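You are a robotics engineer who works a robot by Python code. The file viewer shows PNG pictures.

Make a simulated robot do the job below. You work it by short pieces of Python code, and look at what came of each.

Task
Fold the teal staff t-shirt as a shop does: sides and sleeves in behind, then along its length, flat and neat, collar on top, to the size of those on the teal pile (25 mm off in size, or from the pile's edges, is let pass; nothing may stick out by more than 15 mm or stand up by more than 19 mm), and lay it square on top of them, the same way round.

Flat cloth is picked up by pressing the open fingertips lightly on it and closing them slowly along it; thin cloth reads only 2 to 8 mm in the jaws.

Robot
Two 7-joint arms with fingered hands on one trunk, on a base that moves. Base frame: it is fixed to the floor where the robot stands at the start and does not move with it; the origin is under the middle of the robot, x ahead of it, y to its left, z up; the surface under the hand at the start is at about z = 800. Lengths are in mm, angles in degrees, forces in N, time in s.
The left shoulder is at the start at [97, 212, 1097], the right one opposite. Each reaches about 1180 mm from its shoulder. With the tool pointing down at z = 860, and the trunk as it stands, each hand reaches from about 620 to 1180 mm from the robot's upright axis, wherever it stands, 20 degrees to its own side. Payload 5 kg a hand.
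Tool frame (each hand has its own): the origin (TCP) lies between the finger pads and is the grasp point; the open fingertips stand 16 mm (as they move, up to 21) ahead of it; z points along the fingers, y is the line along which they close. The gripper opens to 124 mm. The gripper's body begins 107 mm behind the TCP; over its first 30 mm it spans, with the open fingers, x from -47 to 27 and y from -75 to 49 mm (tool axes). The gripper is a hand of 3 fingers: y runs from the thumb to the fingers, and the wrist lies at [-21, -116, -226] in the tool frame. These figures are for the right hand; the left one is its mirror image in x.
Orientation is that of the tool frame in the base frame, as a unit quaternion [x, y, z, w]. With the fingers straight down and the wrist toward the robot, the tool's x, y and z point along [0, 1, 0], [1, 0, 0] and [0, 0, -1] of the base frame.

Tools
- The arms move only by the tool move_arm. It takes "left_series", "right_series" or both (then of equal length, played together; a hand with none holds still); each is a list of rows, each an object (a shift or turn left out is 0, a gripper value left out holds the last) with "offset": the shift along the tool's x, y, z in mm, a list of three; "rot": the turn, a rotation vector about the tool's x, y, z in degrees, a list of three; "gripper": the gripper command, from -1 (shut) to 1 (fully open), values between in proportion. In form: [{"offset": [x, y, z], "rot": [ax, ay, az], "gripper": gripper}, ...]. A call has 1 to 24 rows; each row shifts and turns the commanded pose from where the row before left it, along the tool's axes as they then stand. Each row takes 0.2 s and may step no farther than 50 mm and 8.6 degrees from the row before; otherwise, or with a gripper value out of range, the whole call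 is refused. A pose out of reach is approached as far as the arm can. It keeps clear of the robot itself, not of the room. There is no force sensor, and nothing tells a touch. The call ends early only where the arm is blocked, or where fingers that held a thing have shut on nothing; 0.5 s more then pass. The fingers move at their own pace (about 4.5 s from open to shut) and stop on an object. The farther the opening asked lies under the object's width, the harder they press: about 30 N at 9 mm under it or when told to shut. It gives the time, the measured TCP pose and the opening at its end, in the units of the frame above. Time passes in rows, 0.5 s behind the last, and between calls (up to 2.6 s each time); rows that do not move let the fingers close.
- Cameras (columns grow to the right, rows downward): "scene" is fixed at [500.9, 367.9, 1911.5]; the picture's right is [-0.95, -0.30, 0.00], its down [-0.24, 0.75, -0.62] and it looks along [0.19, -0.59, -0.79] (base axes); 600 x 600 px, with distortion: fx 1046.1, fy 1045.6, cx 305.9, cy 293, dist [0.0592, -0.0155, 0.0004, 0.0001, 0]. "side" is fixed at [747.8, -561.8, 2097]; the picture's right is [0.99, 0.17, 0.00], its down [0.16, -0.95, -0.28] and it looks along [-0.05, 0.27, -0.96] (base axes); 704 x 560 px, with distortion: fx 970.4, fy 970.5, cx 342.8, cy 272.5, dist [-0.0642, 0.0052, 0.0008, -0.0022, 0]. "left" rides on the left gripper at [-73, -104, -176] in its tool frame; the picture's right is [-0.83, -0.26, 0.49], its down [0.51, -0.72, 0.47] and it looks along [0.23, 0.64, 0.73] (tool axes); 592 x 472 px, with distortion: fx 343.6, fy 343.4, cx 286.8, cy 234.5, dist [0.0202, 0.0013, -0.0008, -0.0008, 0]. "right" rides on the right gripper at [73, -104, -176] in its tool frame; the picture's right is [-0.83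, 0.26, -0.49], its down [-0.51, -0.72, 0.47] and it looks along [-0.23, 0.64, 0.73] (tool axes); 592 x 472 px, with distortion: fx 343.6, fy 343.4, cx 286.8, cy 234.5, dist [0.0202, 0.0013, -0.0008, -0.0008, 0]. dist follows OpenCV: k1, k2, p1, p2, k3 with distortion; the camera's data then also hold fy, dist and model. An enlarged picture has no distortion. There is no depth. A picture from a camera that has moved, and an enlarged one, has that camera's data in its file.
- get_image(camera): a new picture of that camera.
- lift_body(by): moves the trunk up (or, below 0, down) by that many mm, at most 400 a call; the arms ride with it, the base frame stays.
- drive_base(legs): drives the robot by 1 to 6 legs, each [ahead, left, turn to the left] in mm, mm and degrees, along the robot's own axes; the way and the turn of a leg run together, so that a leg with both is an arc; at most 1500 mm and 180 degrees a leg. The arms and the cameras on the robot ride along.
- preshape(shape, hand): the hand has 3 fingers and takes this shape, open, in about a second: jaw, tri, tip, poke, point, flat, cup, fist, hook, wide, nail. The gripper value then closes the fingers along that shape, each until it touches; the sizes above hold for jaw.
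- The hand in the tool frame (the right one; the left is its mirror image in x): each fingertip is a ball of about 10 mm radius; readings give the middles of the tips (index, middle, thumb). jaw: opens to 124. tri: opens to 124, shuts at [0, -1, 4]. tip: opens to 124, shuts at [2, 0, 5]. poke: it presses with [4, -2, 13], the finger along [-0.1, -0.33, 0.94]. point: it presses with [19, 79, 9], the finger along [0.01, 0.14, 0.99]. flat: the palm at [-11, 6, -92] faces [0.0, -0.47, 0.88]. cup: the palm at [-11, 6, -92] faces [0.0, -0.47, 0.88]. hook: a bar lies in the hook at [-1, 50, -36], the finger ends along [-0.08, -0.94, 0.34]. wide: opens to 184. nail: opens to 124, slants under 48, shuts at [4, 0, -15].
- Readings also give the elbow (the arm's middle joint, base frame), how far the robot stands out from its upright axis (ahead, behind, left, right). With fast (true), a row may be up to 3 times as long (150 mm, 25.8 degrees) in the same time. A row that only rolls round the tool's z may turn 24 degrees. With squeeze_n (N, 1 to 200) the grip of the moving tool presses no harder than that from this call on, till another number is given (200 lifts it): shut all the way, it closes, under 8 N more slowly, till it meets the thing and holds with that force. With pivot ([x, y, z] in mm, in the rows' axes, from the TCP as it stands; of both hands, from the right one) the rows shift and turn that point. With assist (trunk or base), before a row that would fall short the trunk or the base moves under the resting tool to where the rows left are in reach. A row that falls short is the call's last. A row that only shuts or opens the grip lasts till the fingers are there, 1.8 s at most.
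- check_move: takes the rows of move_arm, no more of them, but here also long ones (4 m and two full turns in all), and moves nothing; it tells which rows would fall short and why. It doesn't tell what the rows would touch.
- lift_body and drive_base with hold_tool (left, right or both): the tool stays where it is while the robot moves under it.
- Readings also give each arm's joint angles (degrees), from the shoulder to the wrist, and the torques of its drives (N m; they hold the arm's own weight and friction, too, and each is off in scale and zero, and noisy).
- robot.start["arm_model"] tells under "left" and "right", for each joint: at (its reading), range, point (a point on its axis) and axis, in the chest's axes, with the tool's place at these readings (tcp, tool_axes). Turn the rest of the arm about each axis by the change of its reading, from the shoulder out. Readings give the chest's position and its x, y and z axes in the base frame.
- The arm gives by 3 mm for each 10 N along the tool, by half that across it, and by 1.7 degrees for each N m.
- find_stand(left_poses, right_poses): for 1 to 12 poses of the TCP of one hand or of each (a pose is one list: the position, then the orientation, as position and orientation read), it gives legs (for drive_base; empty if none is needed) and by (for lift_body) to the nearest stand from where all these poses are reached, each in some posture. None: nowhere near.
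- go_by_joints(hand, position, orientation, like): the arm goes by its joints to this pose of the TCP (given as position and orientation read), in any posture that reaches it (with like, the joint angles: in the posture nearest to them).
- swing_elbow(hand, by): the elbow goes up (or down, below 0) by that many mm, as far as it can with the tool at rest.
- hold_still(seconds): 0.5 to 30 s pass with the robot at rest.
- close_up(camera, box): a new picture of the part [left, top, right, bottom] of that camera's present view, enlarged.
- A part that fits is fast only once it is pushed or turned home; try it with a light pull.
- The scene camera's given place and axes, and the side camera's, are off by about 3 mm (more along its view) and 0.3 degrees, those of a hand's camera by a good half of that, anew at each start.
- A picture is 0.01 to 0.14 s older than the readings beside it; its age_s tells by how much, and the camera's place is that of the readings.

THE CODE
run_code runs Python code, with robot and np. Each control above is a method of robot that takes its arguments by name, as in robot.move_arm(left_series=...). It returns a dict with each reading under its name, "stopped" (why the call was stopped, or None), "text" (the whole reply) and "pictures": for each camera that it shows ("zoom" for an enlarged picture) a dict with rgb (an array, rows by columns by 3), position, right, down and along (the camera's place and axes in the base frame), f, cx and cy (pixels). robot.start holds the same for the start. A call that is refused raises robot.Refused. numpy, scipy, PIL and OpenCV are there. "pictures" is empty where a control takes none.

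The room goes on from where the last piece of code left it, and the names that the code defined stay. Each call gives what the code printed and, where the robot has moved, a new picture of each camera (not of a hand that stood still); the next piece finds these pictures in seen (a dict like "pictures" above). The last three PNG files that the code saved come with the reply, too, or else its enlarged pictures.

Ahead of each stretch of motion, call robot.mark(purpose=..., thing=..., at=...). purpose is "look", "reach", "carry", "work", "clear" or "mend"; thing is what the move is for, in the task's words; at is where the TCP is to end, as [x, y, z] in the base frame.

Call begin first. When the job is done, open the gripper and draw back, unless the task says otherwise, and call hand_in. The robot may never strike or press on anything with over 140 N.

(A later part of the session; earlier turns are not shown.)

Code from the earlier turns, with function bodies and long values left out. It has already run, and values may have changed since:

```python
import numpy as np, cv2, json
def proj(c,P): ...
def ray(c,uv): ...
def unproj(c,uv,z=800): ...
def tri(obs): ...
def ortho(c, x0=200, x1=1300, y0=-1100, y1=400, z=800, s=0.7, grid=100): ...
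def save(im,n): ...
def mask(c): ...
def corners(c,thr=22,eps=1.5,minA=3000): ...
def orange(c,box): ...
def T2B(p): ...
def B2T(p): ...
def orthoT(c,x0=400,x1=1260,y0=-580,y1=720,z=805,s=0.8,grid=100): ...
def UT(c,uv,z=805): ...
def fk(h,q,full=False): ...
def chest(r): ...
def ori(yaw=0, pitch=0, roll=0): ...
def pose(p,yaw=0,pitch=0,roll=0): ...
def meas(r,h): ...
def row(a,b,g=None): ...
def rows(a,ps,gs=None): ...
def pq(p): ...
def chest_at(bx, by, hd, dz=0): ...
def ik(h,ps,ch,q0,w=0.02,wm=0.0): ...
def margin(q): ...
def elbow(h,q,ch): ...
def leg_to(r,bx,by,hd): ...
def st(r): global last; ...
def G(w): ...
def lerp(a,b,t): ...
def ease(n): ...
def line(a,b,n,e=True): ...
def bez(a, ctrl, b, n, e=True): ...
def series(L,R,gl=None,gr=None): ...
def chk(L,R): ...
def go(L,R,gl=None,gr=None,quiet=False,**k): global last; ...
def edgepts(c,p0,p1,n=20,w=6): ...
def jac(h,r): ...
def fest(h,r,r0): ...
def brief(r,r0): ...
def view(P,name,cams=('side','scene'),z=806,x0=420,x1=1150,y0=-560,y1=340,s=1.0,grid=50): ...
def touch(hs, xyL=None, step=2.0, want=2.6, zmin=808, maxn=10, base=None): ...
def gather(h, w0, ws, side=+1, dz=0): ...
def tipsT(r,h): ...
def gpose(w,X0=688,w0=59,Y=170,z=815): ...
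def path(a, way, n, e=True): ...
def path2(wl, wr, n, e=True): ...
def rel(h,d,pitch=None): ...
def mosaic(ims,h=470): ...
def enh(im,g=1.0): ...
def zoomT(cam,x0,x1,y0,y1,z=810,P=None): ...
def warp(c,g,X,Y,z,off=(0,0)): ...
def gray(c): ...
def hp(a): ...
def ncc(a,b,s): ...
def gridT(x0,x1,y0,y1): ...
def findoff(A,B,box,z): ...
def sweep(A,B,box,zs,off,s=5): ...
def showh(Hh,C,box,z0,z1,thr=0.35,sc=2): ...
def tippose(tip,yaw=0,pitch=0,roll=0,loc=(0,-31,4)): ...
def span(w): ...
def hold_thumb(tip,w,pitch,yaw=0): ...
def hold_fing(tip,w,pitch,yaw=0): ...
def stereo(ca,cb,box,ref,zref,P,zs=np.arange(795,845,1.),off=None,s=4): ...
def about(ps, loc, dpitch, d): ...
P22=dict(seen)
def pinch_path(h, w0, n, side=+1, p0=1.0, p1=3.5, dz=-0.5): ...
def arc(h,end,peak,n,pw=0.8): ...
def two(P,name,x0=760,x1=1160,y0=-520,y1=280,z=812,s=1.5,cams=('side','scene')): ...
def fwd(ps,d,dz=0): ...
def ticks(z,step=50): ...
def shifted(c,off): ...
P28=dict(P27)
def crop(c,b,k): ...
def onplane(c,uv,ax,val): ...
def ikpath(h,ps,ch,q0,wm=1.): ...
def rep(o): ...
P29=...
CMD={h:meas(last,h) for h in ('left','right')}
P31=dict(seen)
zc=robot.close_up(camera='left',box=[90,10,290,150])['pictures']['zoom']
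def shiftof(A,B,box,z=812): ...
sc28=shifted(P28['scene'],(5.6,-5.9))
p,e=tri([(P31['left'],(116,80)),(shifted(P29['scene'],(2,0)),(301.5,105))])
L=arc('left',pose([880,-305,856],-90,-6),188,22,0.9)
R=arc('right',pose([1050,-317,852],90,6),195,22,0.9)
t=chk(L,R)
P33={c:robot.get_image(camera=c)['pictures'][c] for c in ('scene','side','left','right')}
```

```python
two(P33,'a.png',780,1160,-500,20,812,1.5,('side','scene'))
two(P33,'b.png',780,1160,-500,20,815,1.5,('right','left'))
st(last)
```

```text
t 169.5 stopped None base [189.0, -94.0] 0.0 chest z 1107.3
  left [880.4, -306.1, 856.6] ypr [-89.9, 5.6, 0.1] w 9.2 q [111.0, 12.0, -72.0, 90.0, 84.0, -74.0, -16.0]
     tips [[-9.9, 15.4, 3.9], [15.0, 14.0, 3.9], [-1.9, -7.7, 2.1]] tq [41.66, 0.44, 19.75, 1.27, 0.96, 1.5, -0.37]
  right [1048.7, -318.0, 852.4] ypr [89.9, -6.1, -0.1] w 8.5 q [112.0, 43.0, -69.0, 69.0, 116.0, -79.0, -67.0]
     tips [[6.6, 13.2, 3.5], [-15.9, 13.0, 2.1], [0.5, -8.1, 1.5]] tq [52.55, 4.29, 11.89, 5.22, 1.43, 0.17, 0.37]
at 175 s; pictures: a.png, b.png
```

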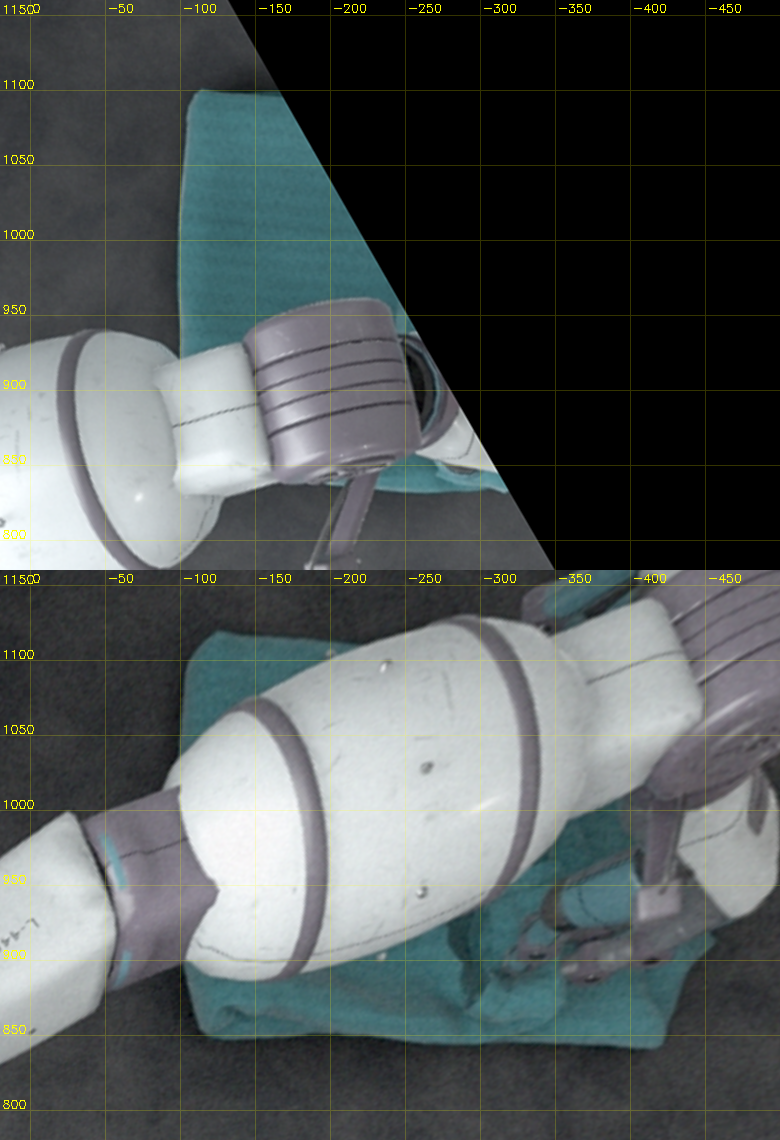

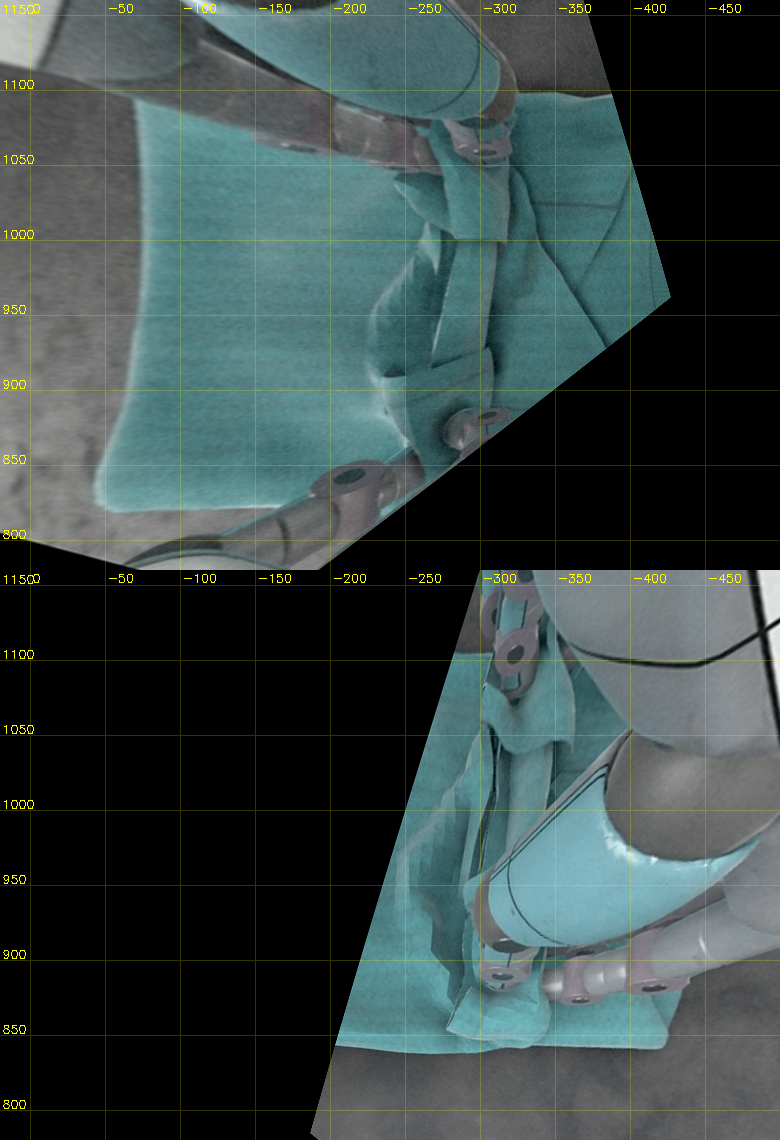

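```python
print(tipsT(last,'left'),tipsT(last,'right'))
n=14
ws=np.linspace(9,80,n+1)[1:]
tl=tipsT(last,'left')[2]; tr=tipsT(last,'right')[:2].mean(0)
L=[];R=[]
for i,w in enumerate(ws):
    t=(i+1)/n; adv=55*t**1.8
    L.append(hold_thumb([880,tl[1]-adv,tl[2]-6*min(1,1.5*t)],w,-6+14*t,-90))
    R.append(hold_fing([1050,tr[1]-adv,tr[2]-5*min(1,1.5*t)],w,6-12*t,90))
print([np.round(B2T(p[0])).tolist() for p in L[::3]],[np.round(B2T(p[0])).tolist() for p in R[::3]])
t=chk(L,R)
```

```text
[[ 870.5 -321.1  851.2]
 [ 895.4 -319.7  851.4]
 [ 878.4 -298.3  855.3]] [[1042.2 -304.5  850.3]
 [1064.6 -304.9  851.7]
 [1048.2 -325.9  850.1]]
[[880.0, -317.0, 857.0], [880.0, -329.0, 856.0], [880.0, -347.0, 855.0], [880.0, -368.0, 856.0], [880.0, -394.0, 859.0]] [[1050.0, -323.0, 854.0], [1050.0, -336.0, 853.0], [1050.0, -353.0, 852.0], [1050.0, -375.0, 853.0], [1050.0, -400.0, 855.0]]
every row is in reach
left fingertips at the last pose, as now bent (base frame): [[673.0, -694.0, 859.0], [696.0, -702.0, 859.0], [688.0, -675.0, 858.0]]
right fingertips at the last pose, as now bent (base frame): [[841.0, -732.0, 851.0], [862.0, -741.0, 852.0], [839.0, -755.0, 855.0]]
at 177 s; pictures: scene, side
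```

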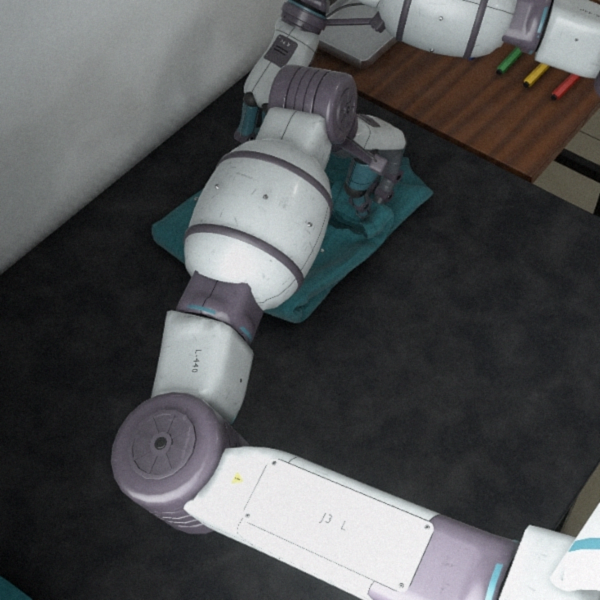

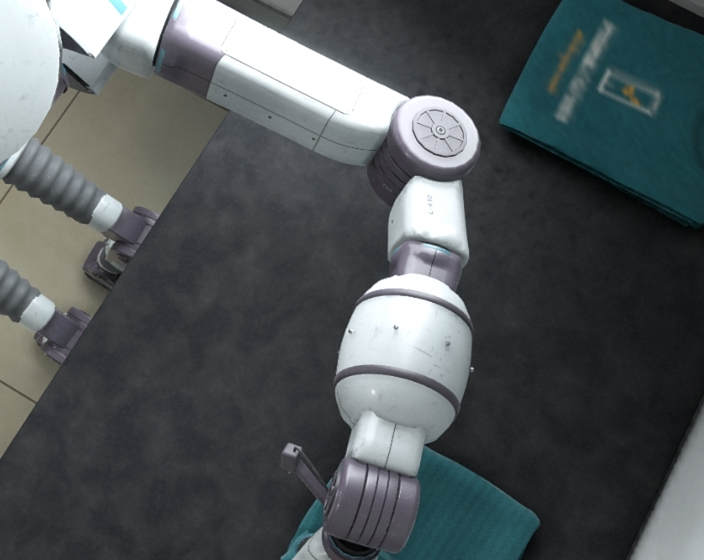

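```python
robot.mark(purpose='work',thing='teal staff t-shirt: lay the hem flat at the shoulders',at=L[-1][0].tolist())
r=go(L,R,list(ws),list(ws))
print(tipsT(last,'left'),tipsT(last,'right'))
```

```text
t 179.9 stopped None base [189.0, -94.0] 0.0 chest z 1106.8
  left [880.6, -403.3, 861.0] ypr [-90.0, -8.2, -0.1] w 66.7 q [107.0, 6.0, -68.0, 86.0, 83.0, -64.0, -18.0]
     tips [[-8.8, 44.9, 4.9], [15.6, 45.1, 4.8], [0.3, -46.6, 3.2]] tq [39.53, -4.21, 19.71, 3.1, 1.13, 2.14, -0.5]
  right [1049.2, -410.6, 856.7] ypr [89.9, 5.8, -0.2] w 63.9 q [116.0, 45.0, -72.0, 67.0, 109.0, -86.0, -69.0]
     tips [[8.7, 43.8, 4.5], [-16.2, 43.7, 4.8], [-0.1, -43.7, 4.1]] tq [51.2, 2.91, 10.79, 4.32, 1.29, -0.01, 0.25]
  lag {'left': [0.6, -0.6, 0.7], 'right': [-0.8, -1.2, 0.4]}
[[ 871.8 -448.5  862.5]
 [ 896.2 -448.7  862.6]
 [ 880.9 -357.7  851.2]] [[1040.6 -367.4  847.8]
 [1065.5 -367.6  847.6]
 [1049.2 -454.5  857. ]]
at 180 s; pictures: scene, right, left, side
```

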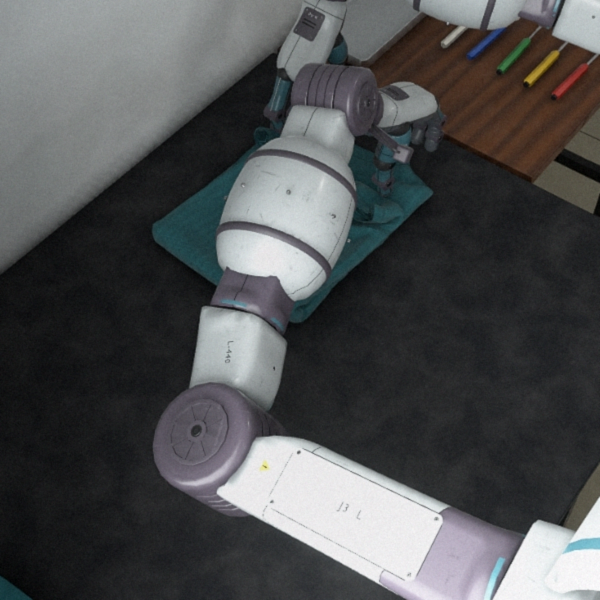

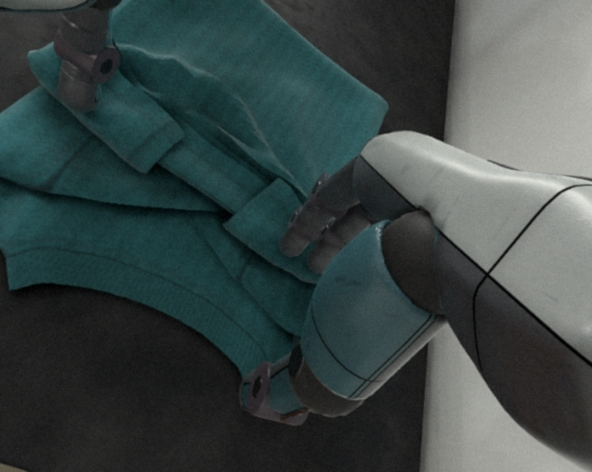

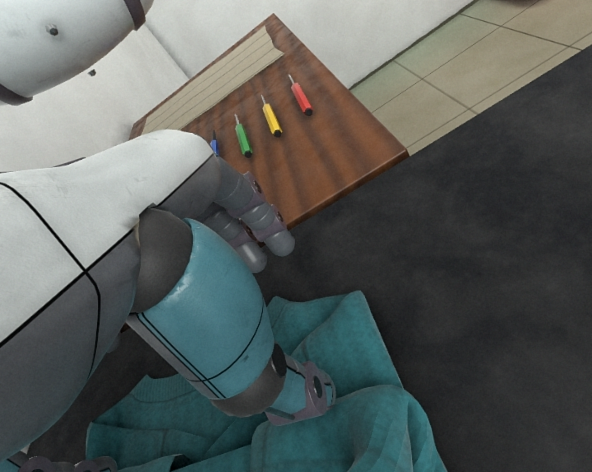

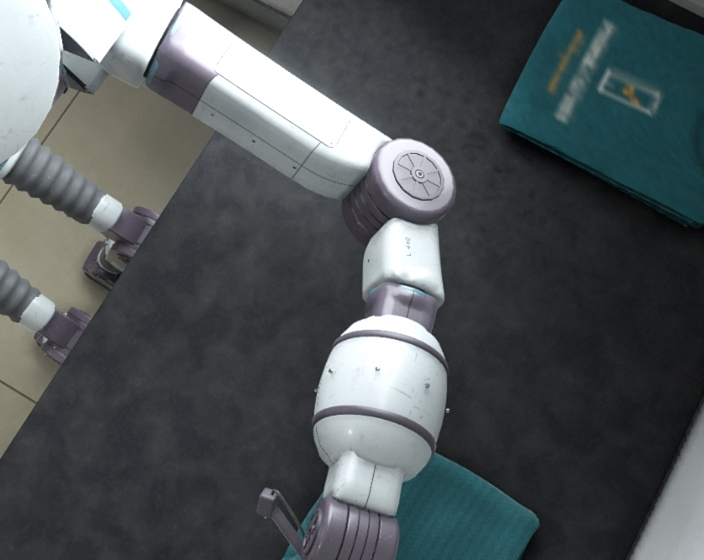

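```python
P34=dict(seen)
two(P34,'a.png',790,1150,-480,-80,835,2.0,('right','left'))
z1=zoomT('right',830,1110,-400,-220,830); save(enh(z1['rgb'],0.8),'b.png')
z2_=zoomT('scene',820,960,-430,-230,830); 
z3=robot.close_up(camera='left',box=[200,300,480,472])['pictures']['zoom']
save(mosaic([enh(z2_['rgb'],0.7),enh(z3['rgb'],0.8)],520),'c.png')
```

```text
at 180 s; pictures: a.png, b.png, c.png
```

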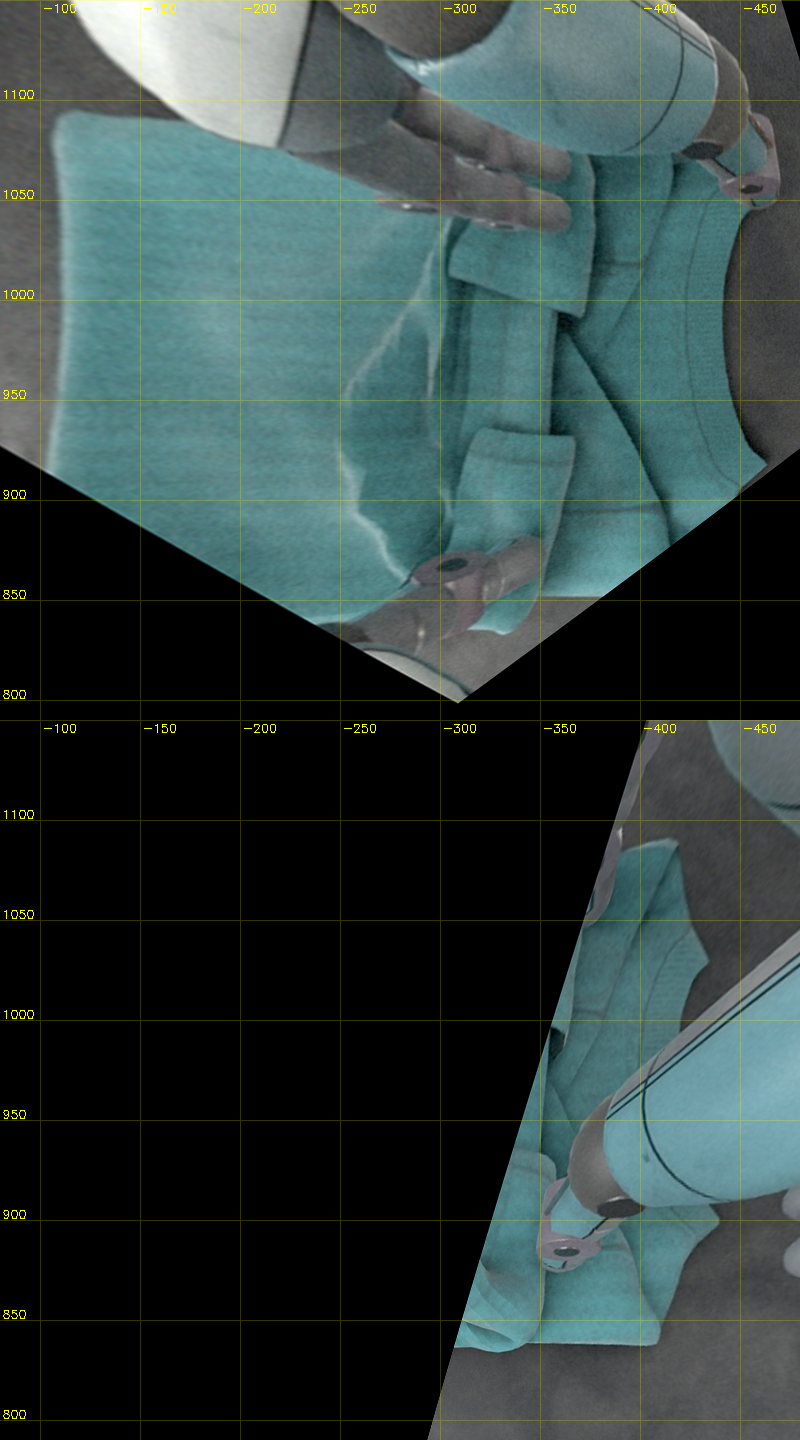

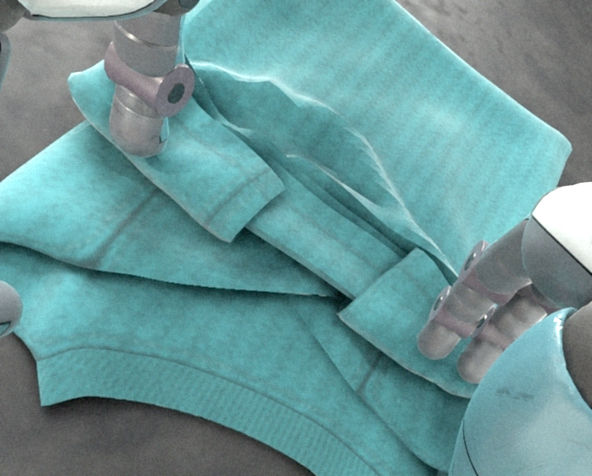

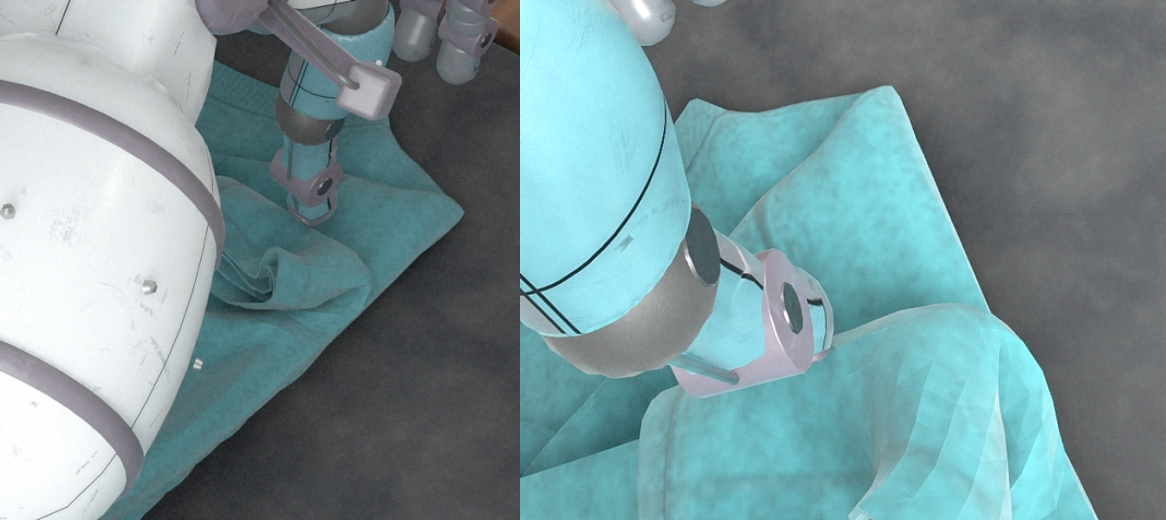

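```python
w=66
LT=lambda y,z,x=880,p=8: tippose([x,y,z],-90,p,0,(0,-46.5,3.2))
RF=lambda y,z,x=1050,p=-6: tippose([x,y,z],90,p,0,(-4,44,4.6))
ys=[-352,-338,-318,-298,-286,-283,-290,-302,-316,-330,-344]
zl=[858,865,867,864,856,846,841,840,840,840,840]
L=[LT(y,z) for y,z in zip(ys,zl)]
R=[RF(y-5,z-4.5) for y,z in zip(ys,zl)]
t=chk(L,R)
if 'every row' in t:
    robot.mark(purpose='mend',thing='teal staff t-shirt: unroll the turned-back hem',at=L[-1][0].tolist())
    r=go(L,R,w,w)
    print(tipsT(last,'left'),tipsT(last,'right'))
```

```text
every row is in reach
left fingertips at the last pose, as now bent (base frame): [[666.0, -714.0, 852.0], [690.0, -722.0, 852.0], [709.0, -624.0, 839.0]]
right fingertips at the last pose, as now bent (base frame): [[853.0, -682.0, 834.0], [877.0, -690.0, 834.0], [828.0, -778.0, 846.0]]
t 182.8 stopped None base [189.0, -94.0] 0.0 chest z 1107.5
  left [880.3, -390.2, 850.1] ypr [-90.0, -8.2, -0.1] w 66.5 q [106.0, 8.0, -69.0, 87.0, 83.0, -63.0, -19.0]
     tips [[-8.3, 42.8, 4.5], [16.0, 42.9, 4.8], [-0.4, -43.5, 4.0]] tq [39.54, -3.54, 17.58, 3.99, 1.03, 2.03, -0.41]
  right [1045.0, -393.8, 844.6] ypr [89.9, 5.9, -0.1] w 65.8 q [115.0, 45.0, -73.0, 69.0, 108.0, -84.0, -68.0]
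     tips [[8.7, 43.0, 5.4], [-16.2, 43.7, 4.8], [-0.1, -43.7, 4.1]] tq [51.7, 3.49, 10.86, 4.87, 1.04, -0.07, 0.27]
  lag {'left': [0.3, -0.6, 0.5], 'right': [-1.0, -1.5, -0.1]}
[[ 872.  -433.2  851.7]
 [ 896.3 -433.4  851.4]
 [ 879.9 -347.7  840. ]] [[1036.4 -351.5  834.8]
 [1061.3 -350.8  835.4]
 [1045.1 -437.7  845. ]]
at 183 s; pictures: scene, right, left, side
```

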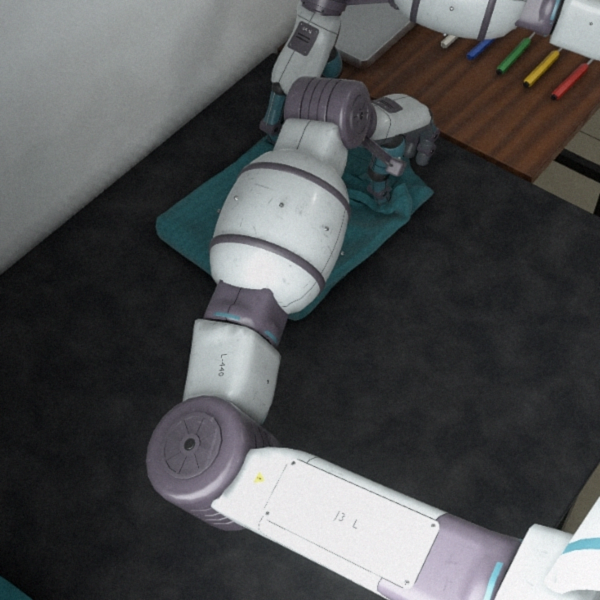

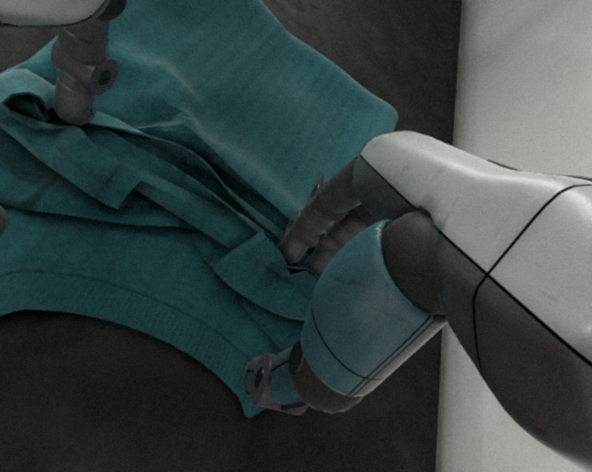

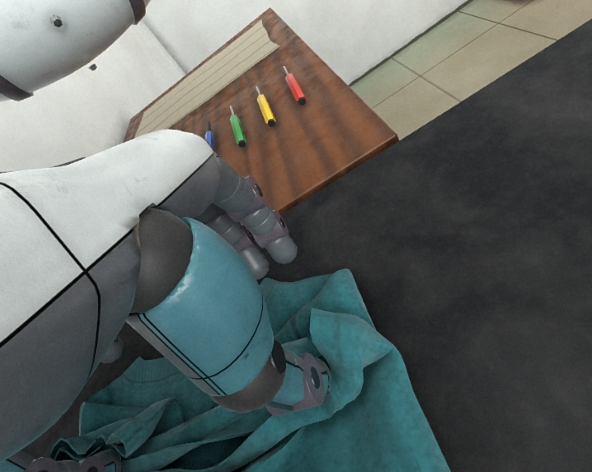

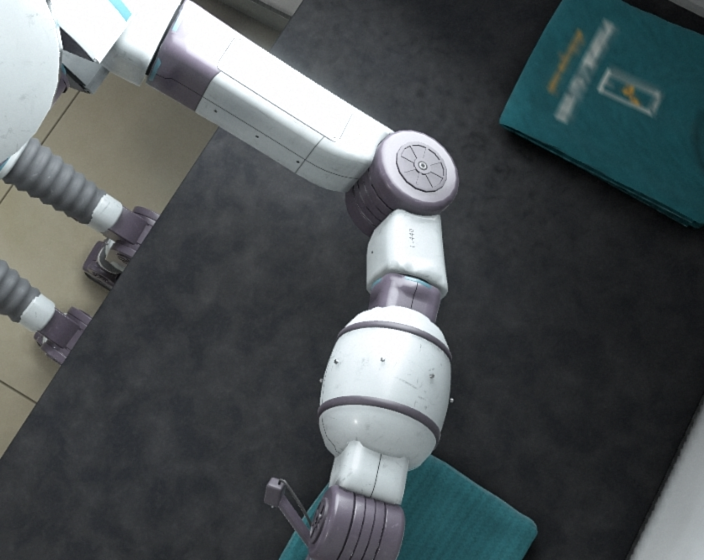

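```python
P35=dict(seen)
two(P35,'a.png',790,1150,-480,-80,830,2.0,('right','left'))
z1=zoomT('right',830,1110,-420,-240,830); save(enh(z1['rgb'],0.8),'b.png')
z2_=zoomT('scene',820,960,-450,-250,830); 
z3=robot.close_up(camera='left',box=[200,260,480,472])['pictures']['zoom']
save(mosaic([enh(z2_['rgb'],0.7),enh(z3['rgb'],0.8)],520),'c.png')
```

```text
at 183 s; pictures: a.png, b.png, c.png
```

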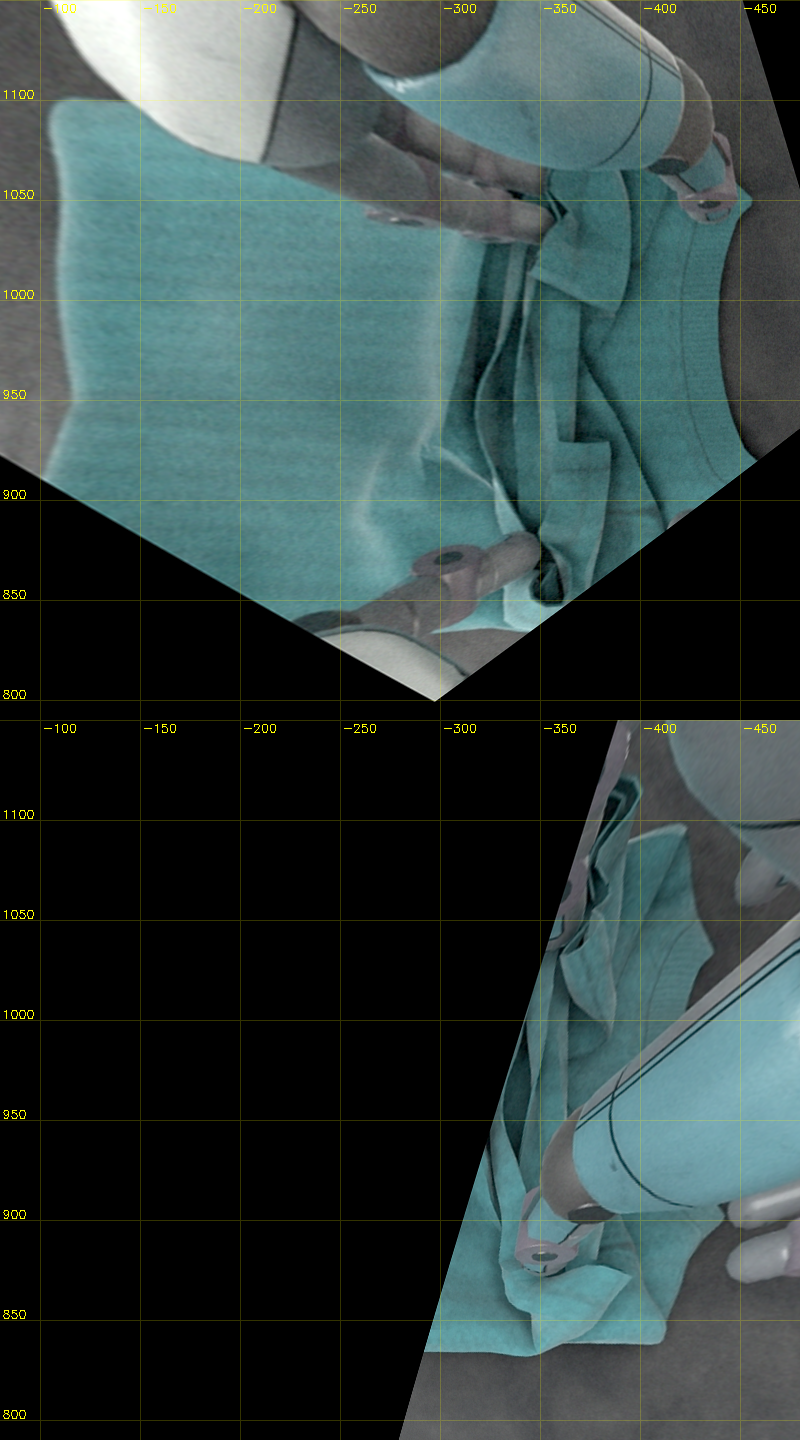

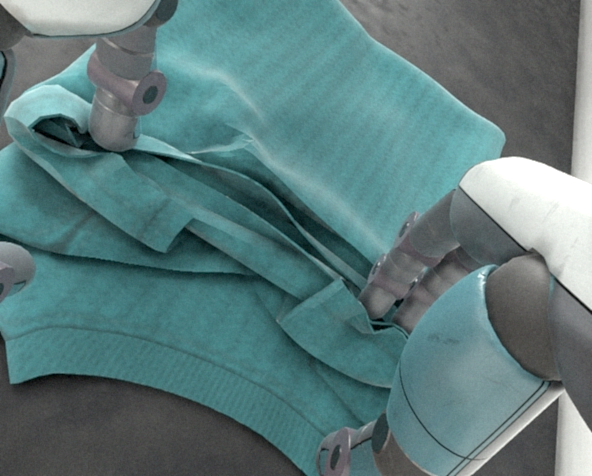

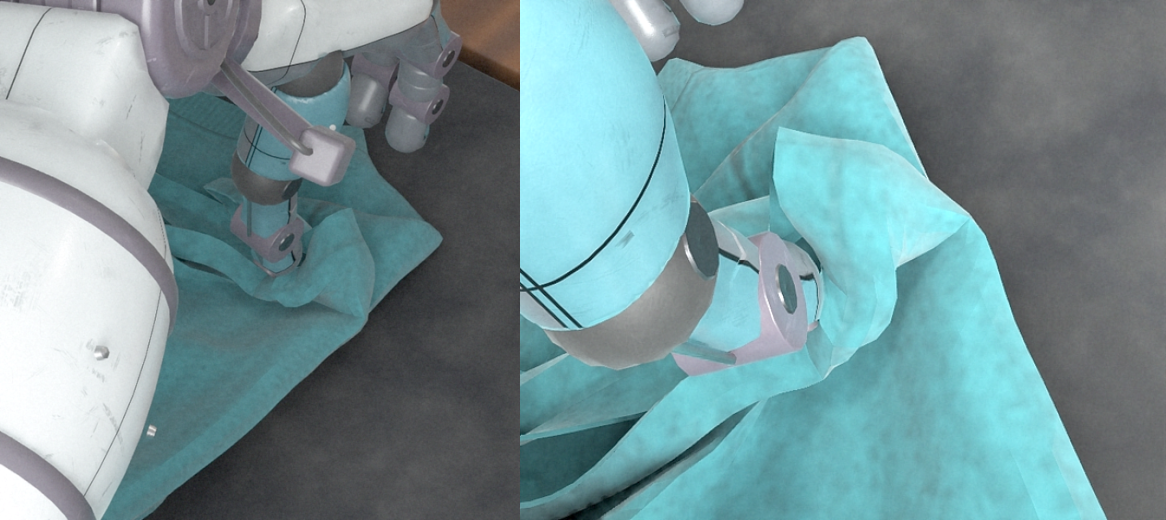

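```python
ys=[-352,-363,-375,-387,-396]
L=[LT(y,840) for y in ys]
R=[RF(y-5,835.5) for y in ys]
t=chk(L,R)
if 'every row' in t:
    r=go(L,R,w,w)
    print(tipsT(last,'left'),tipsT(last,'right'))
def lookhem():
    P={c:robot.get_image(camera=c)['pictures'][c] for c in ('scene','side','left','right')}
    two(P,'a.png',790,1150,-480,-80,830,2.0,('right','left'))
    z1=zoomT('right',830,1110,-440,-260,830,P); save(enh(z1['rgb'],0.8),'b.png')
    z2_=zoomT('scene',820,960,-450,-250,830,P); z3=zoomT('side',820,1120,-220,-70,820,P)
    save(mosaic([enh(z2_['rgb'],0.7),orthoT(dict(z3,rgb=enh(z3['rgb'],.7)),820,1120,-220,-70,820,2,25)],560),'c.png')
    return P
P36=lookhem()
```

```text
every row is in reach
left fingertips at the last pose, as now bent (base frame): [[652.0, -757.0, 852.0], [674.0, -766.0, 852.0], [689.0, -679.0, 840.0]]
right fingertips at the last pose, as now bent (base frame): [[833.0, -736.0, 835.0], [857.0, -745.0, 835.0], [812.0, -820.0, 845.0]]
t 184.6 stopped None base [189.0, -94.0] 0.0 chest z 1108.3
  left [880.8, -442.0, 850.2] ypr [-90.0, -8.2, -0.1] w 66.5 q [107.0, 2.0, -70.0, 82.0, 81.0, -62.0, -19.0]
     tips [[-8.3, 42.8, 4.5], [16.0, 42.9, 4.8], [-0.4, -43.5, 4.0]] tq [40.43, -5.18, 20.02, 1.51, 0.83, 1.82, -0.26]
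  right [1044.8, -445.1, 844.3] ypr [89.9, 5.9, -0.1] w 65.8 q [115.0, 47.0, -72.0, 65.0, 109.0, -86.0, -73.0]
     tips [[8.7, 43.0, 5.4], [-16.2, 43.7, 4.8], [-0.1, -43.7, 4.1]] tq [50.91, 4.08, 11.37, 3.71, 1.28, -0.04, 0.35]
  lag {'left': [0.8, -0.3, 0.6], 'right': [-1.2, -0.8, -0.4]}
[[ 872.5 -485.   851.8]
 [ 896.8 -485.1  851.5]
 [ 880.4 -399.5  840.1]] [[1036.2 -402.9  834.5]
 [1061.1 -402.2  835.1]
 [1044.8 -489.   844.7]]
at 185 s; pictures: scene, right, left, side, a.png, b.png, c.png
```

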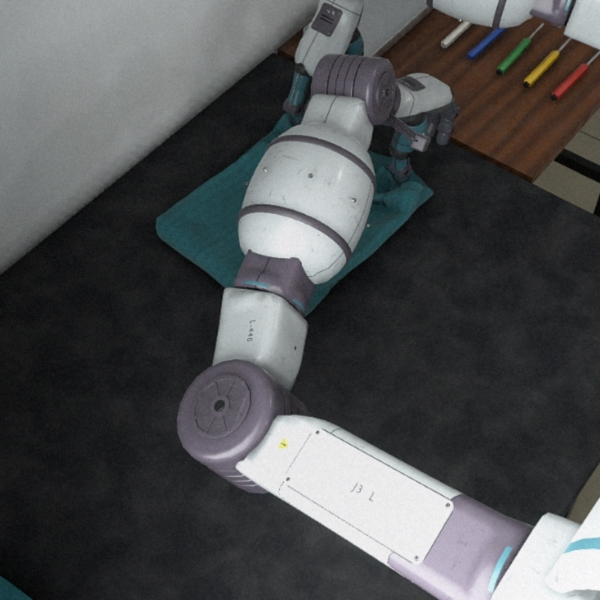

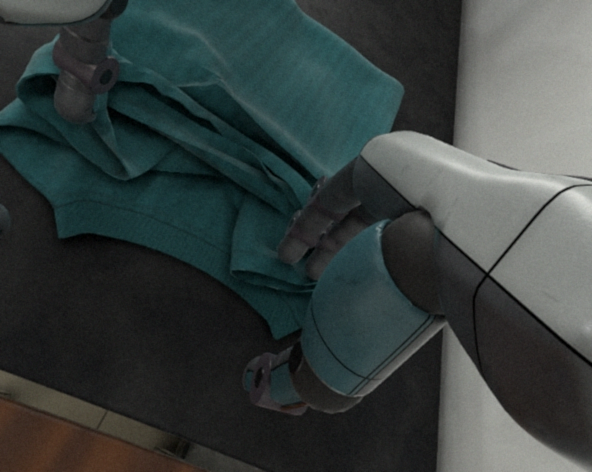

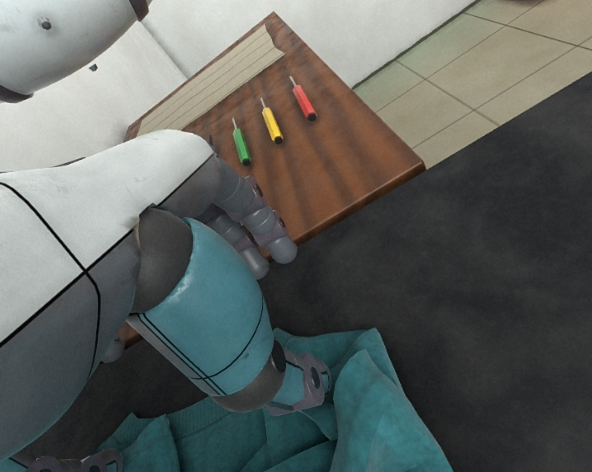

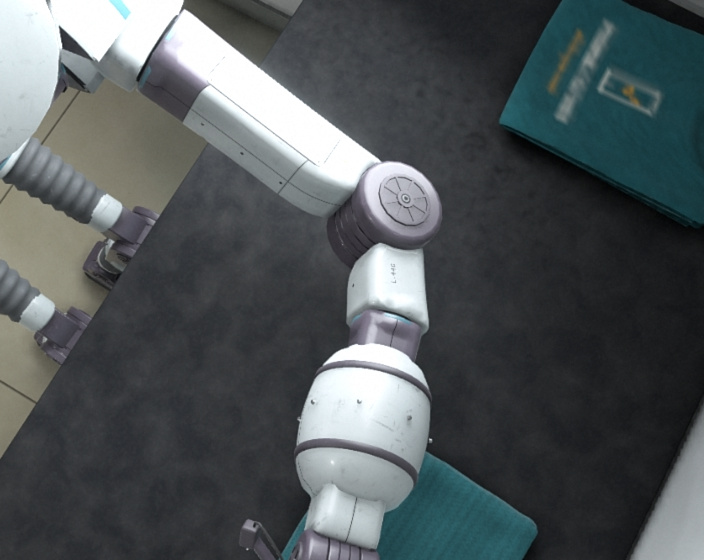

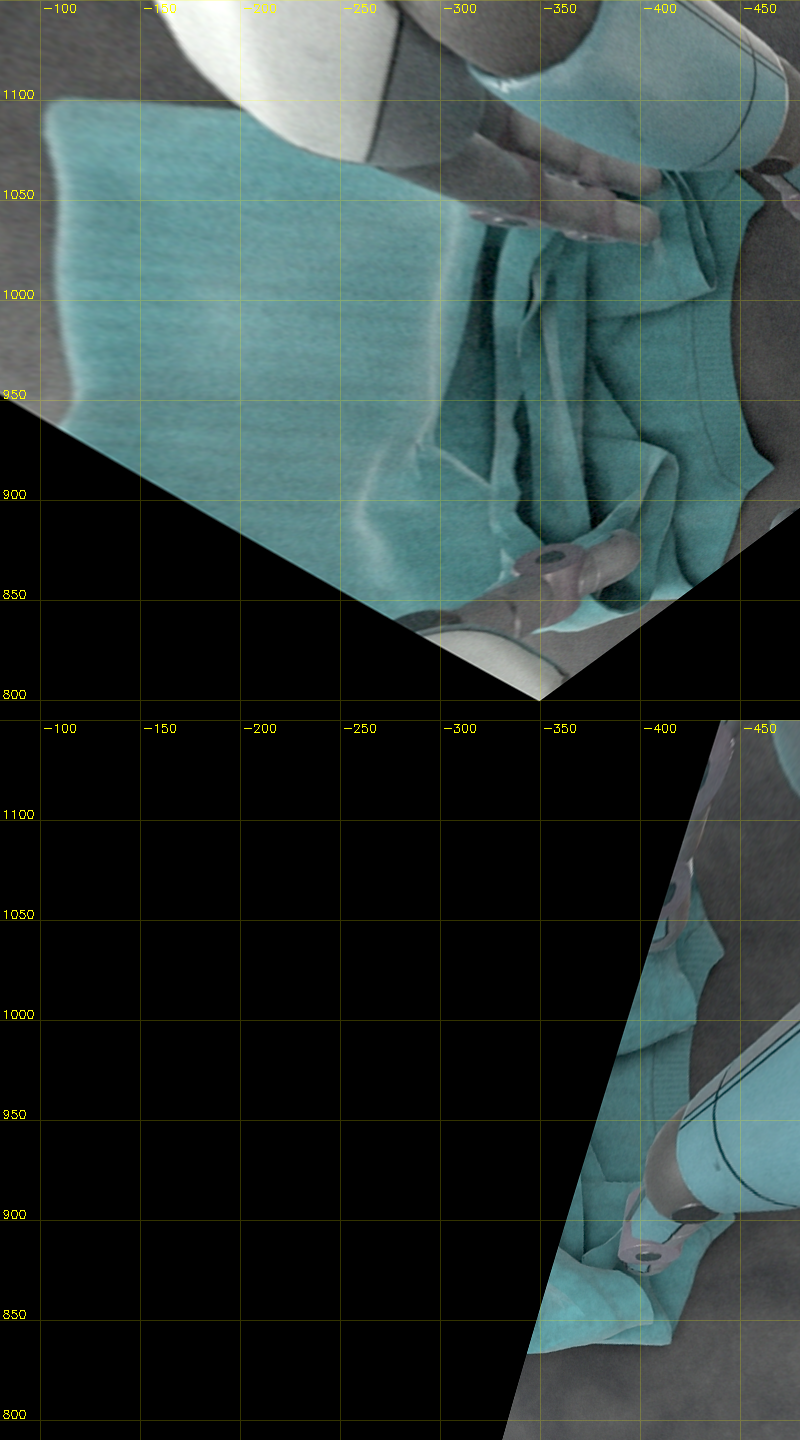

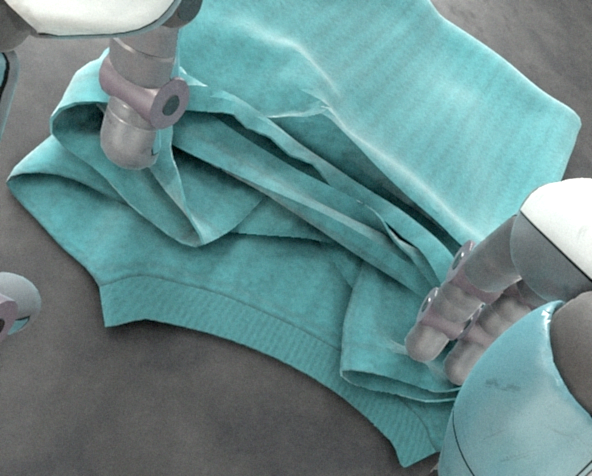

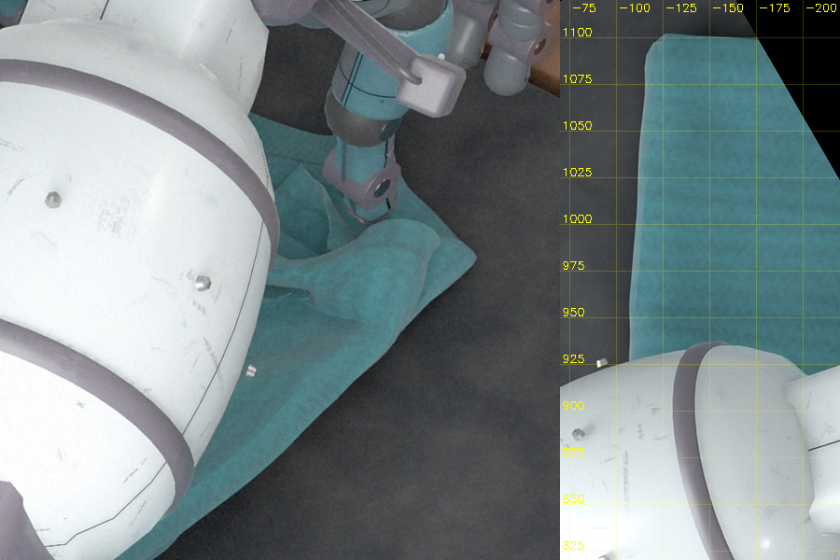

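```python
za=robot.close_up(camera='right',box=[10,10,230,190])['pictures']['zoom']
zb=robot.close_up(camera='right',box=[150,110,370,300])['pictures']['zoom']
zc=robot.close_up(camera='left',box=[0,330,400,472])['pictures']['zoom']
up=lambda im,k: cv2.resize(im,None,fx=k,fy=k,interpolation=cv2.INTER_CUBIC)
save(up(enh(za['rgb'],0.9),1.6),'a.png');save(up(enh(zb['rgb'],0.9),1.6),'b.png');save(up(enh(zc['rgb'],0.7),2),'c.png')
```

```text
at 185 s; pictures: a.png, b.png, c.png
```

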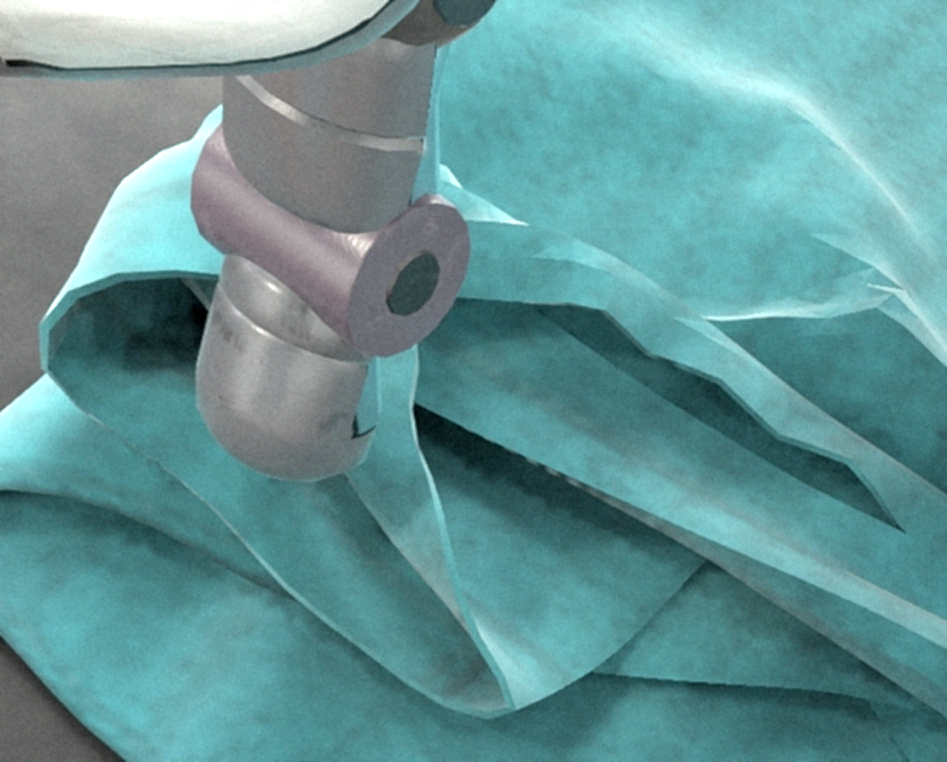

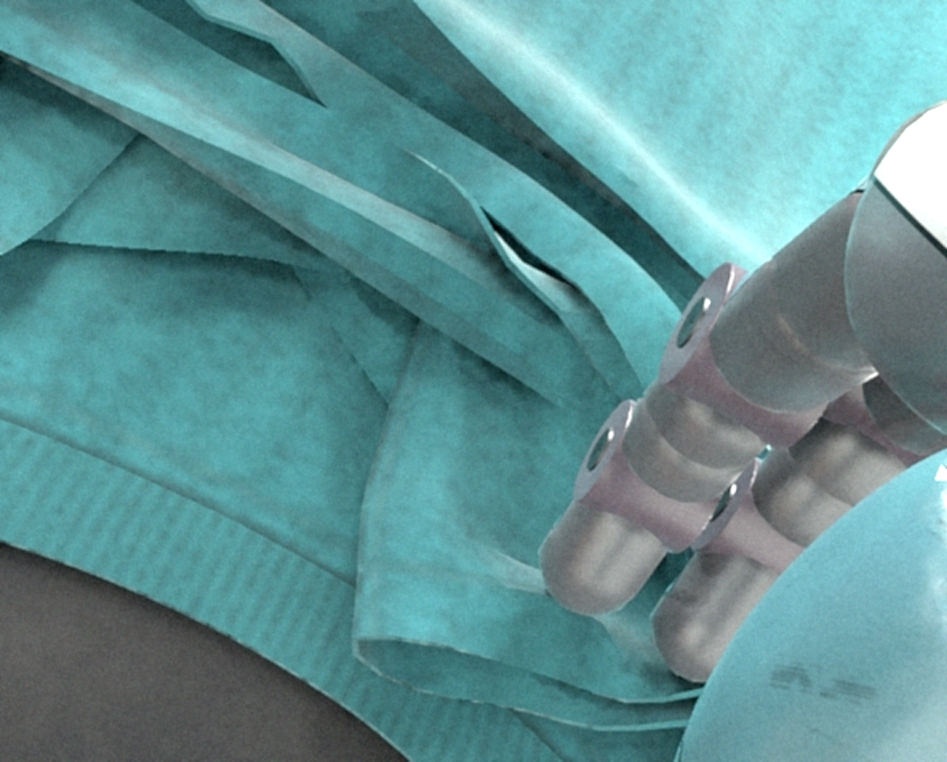

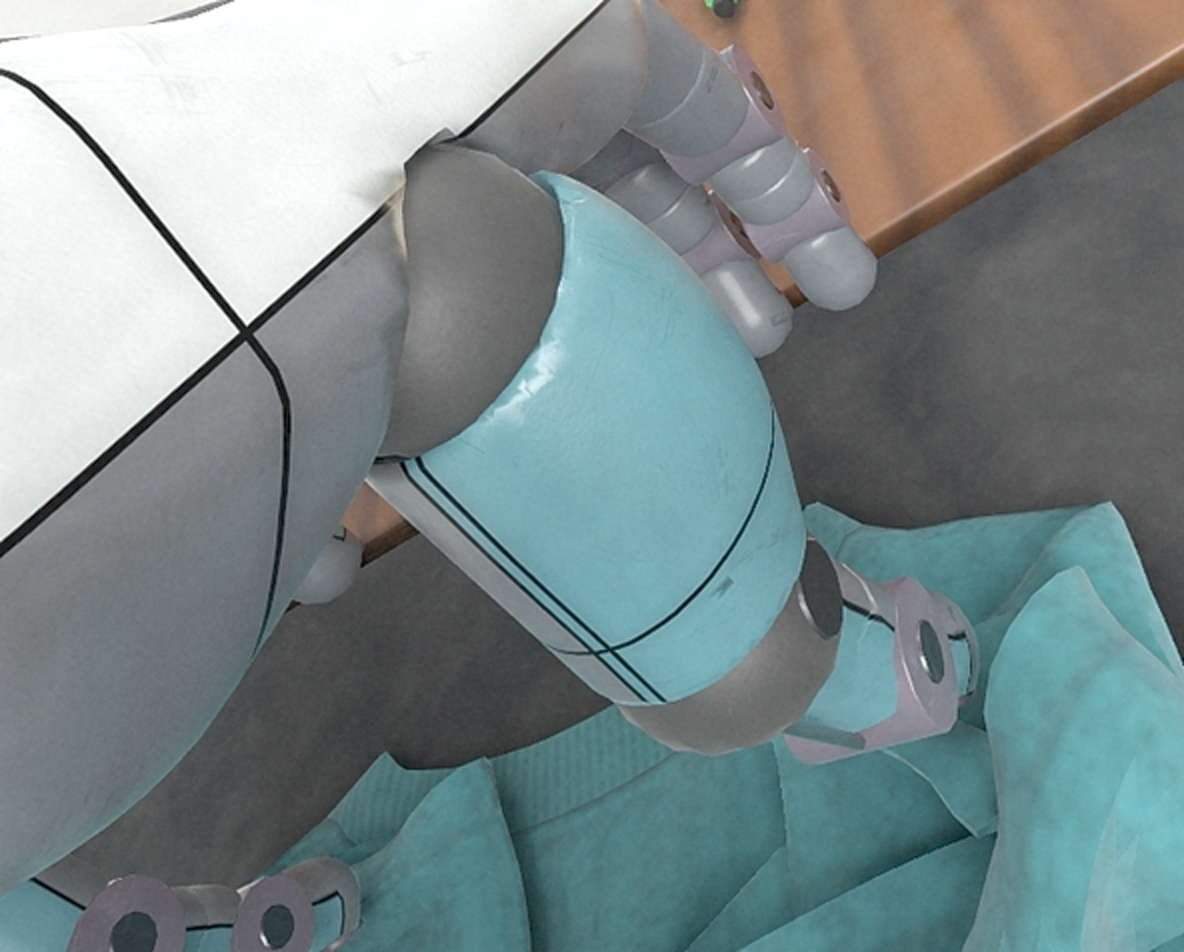

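```python
ZA=zoomT('right',860,1040,-400,-260,830)
L=bez(CMD['left'],[[880,-462,890],[915,-400,915]],pose([945,-340,895],-90,0),9)
R=bez(CMD['right'],[[1047,-462,860]],pose([1090,-470,890],90,-4),9)
t=chk(L,R)
if 'every row' in t:
    robot.mark(purpose='mend',thing='teal staff t-shirt: pleat in the hem',at=L[-1][0].tolist())
    r=go(L,R,48,w)
P37={c:robot.get_image(camera=c)['pictures'][c] for c in ('scene','side','left','right')}
two(P37,'a.png',790,1150,-480,-80,830,2.0,('right','left'))
```

```text
every row is in reach
left fingertips at the last pose, as now bent (base frame): [[748.0, -684.0, 891.0], [770.0, -692.0, 891.0], [785.0, -605.0, 892.0]]
right fingertips at the last pose, as now bent (base frame): [[866.0, -775.0, 882.0], [890.0, -784.0, 882.0], [845.0, -860.0, 889.0]]
t 187.1 stopped None base [189.0, -94.0] 0.0 chest z 1107.2
  left [945.5, -340.2, 896.1] ypr [-89.9, -0.2, -0.1] w 47.6 q [113.0, 7.0, -68.0, 77.0, 88.0, -73.0, -25.0]
     tips [[-8.4, 32.8, 5.1], [15.8, 33.5, 5.3], [-0.1, -35.1, 3.7]] tq [43.39, -2.71, 18.59, 0.28, 1.01, 1.65, -0.35]
  right [1089.3, -471.2, 889.9] ypr [89.9, 4.0, -0.1] w 65.8 q [120.0, 41.0, -72.0, 49.0, 110.0, -93.0, -80.0]
     tips [[8.7, 43.0, 5.4], [-16.2, 43.7, 4.8], [-0.1, -43.7, 4.1]] tq [53.89, 1.94, 8.92, 6.03, 1.29, 0.06, 0.32]
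  lag {'left': [0.5, -0.2, 1.1], 'right': [-0.7, -1.2, -0.1]}
at 187 s; pictures: scene, right, left, side, a.png
```

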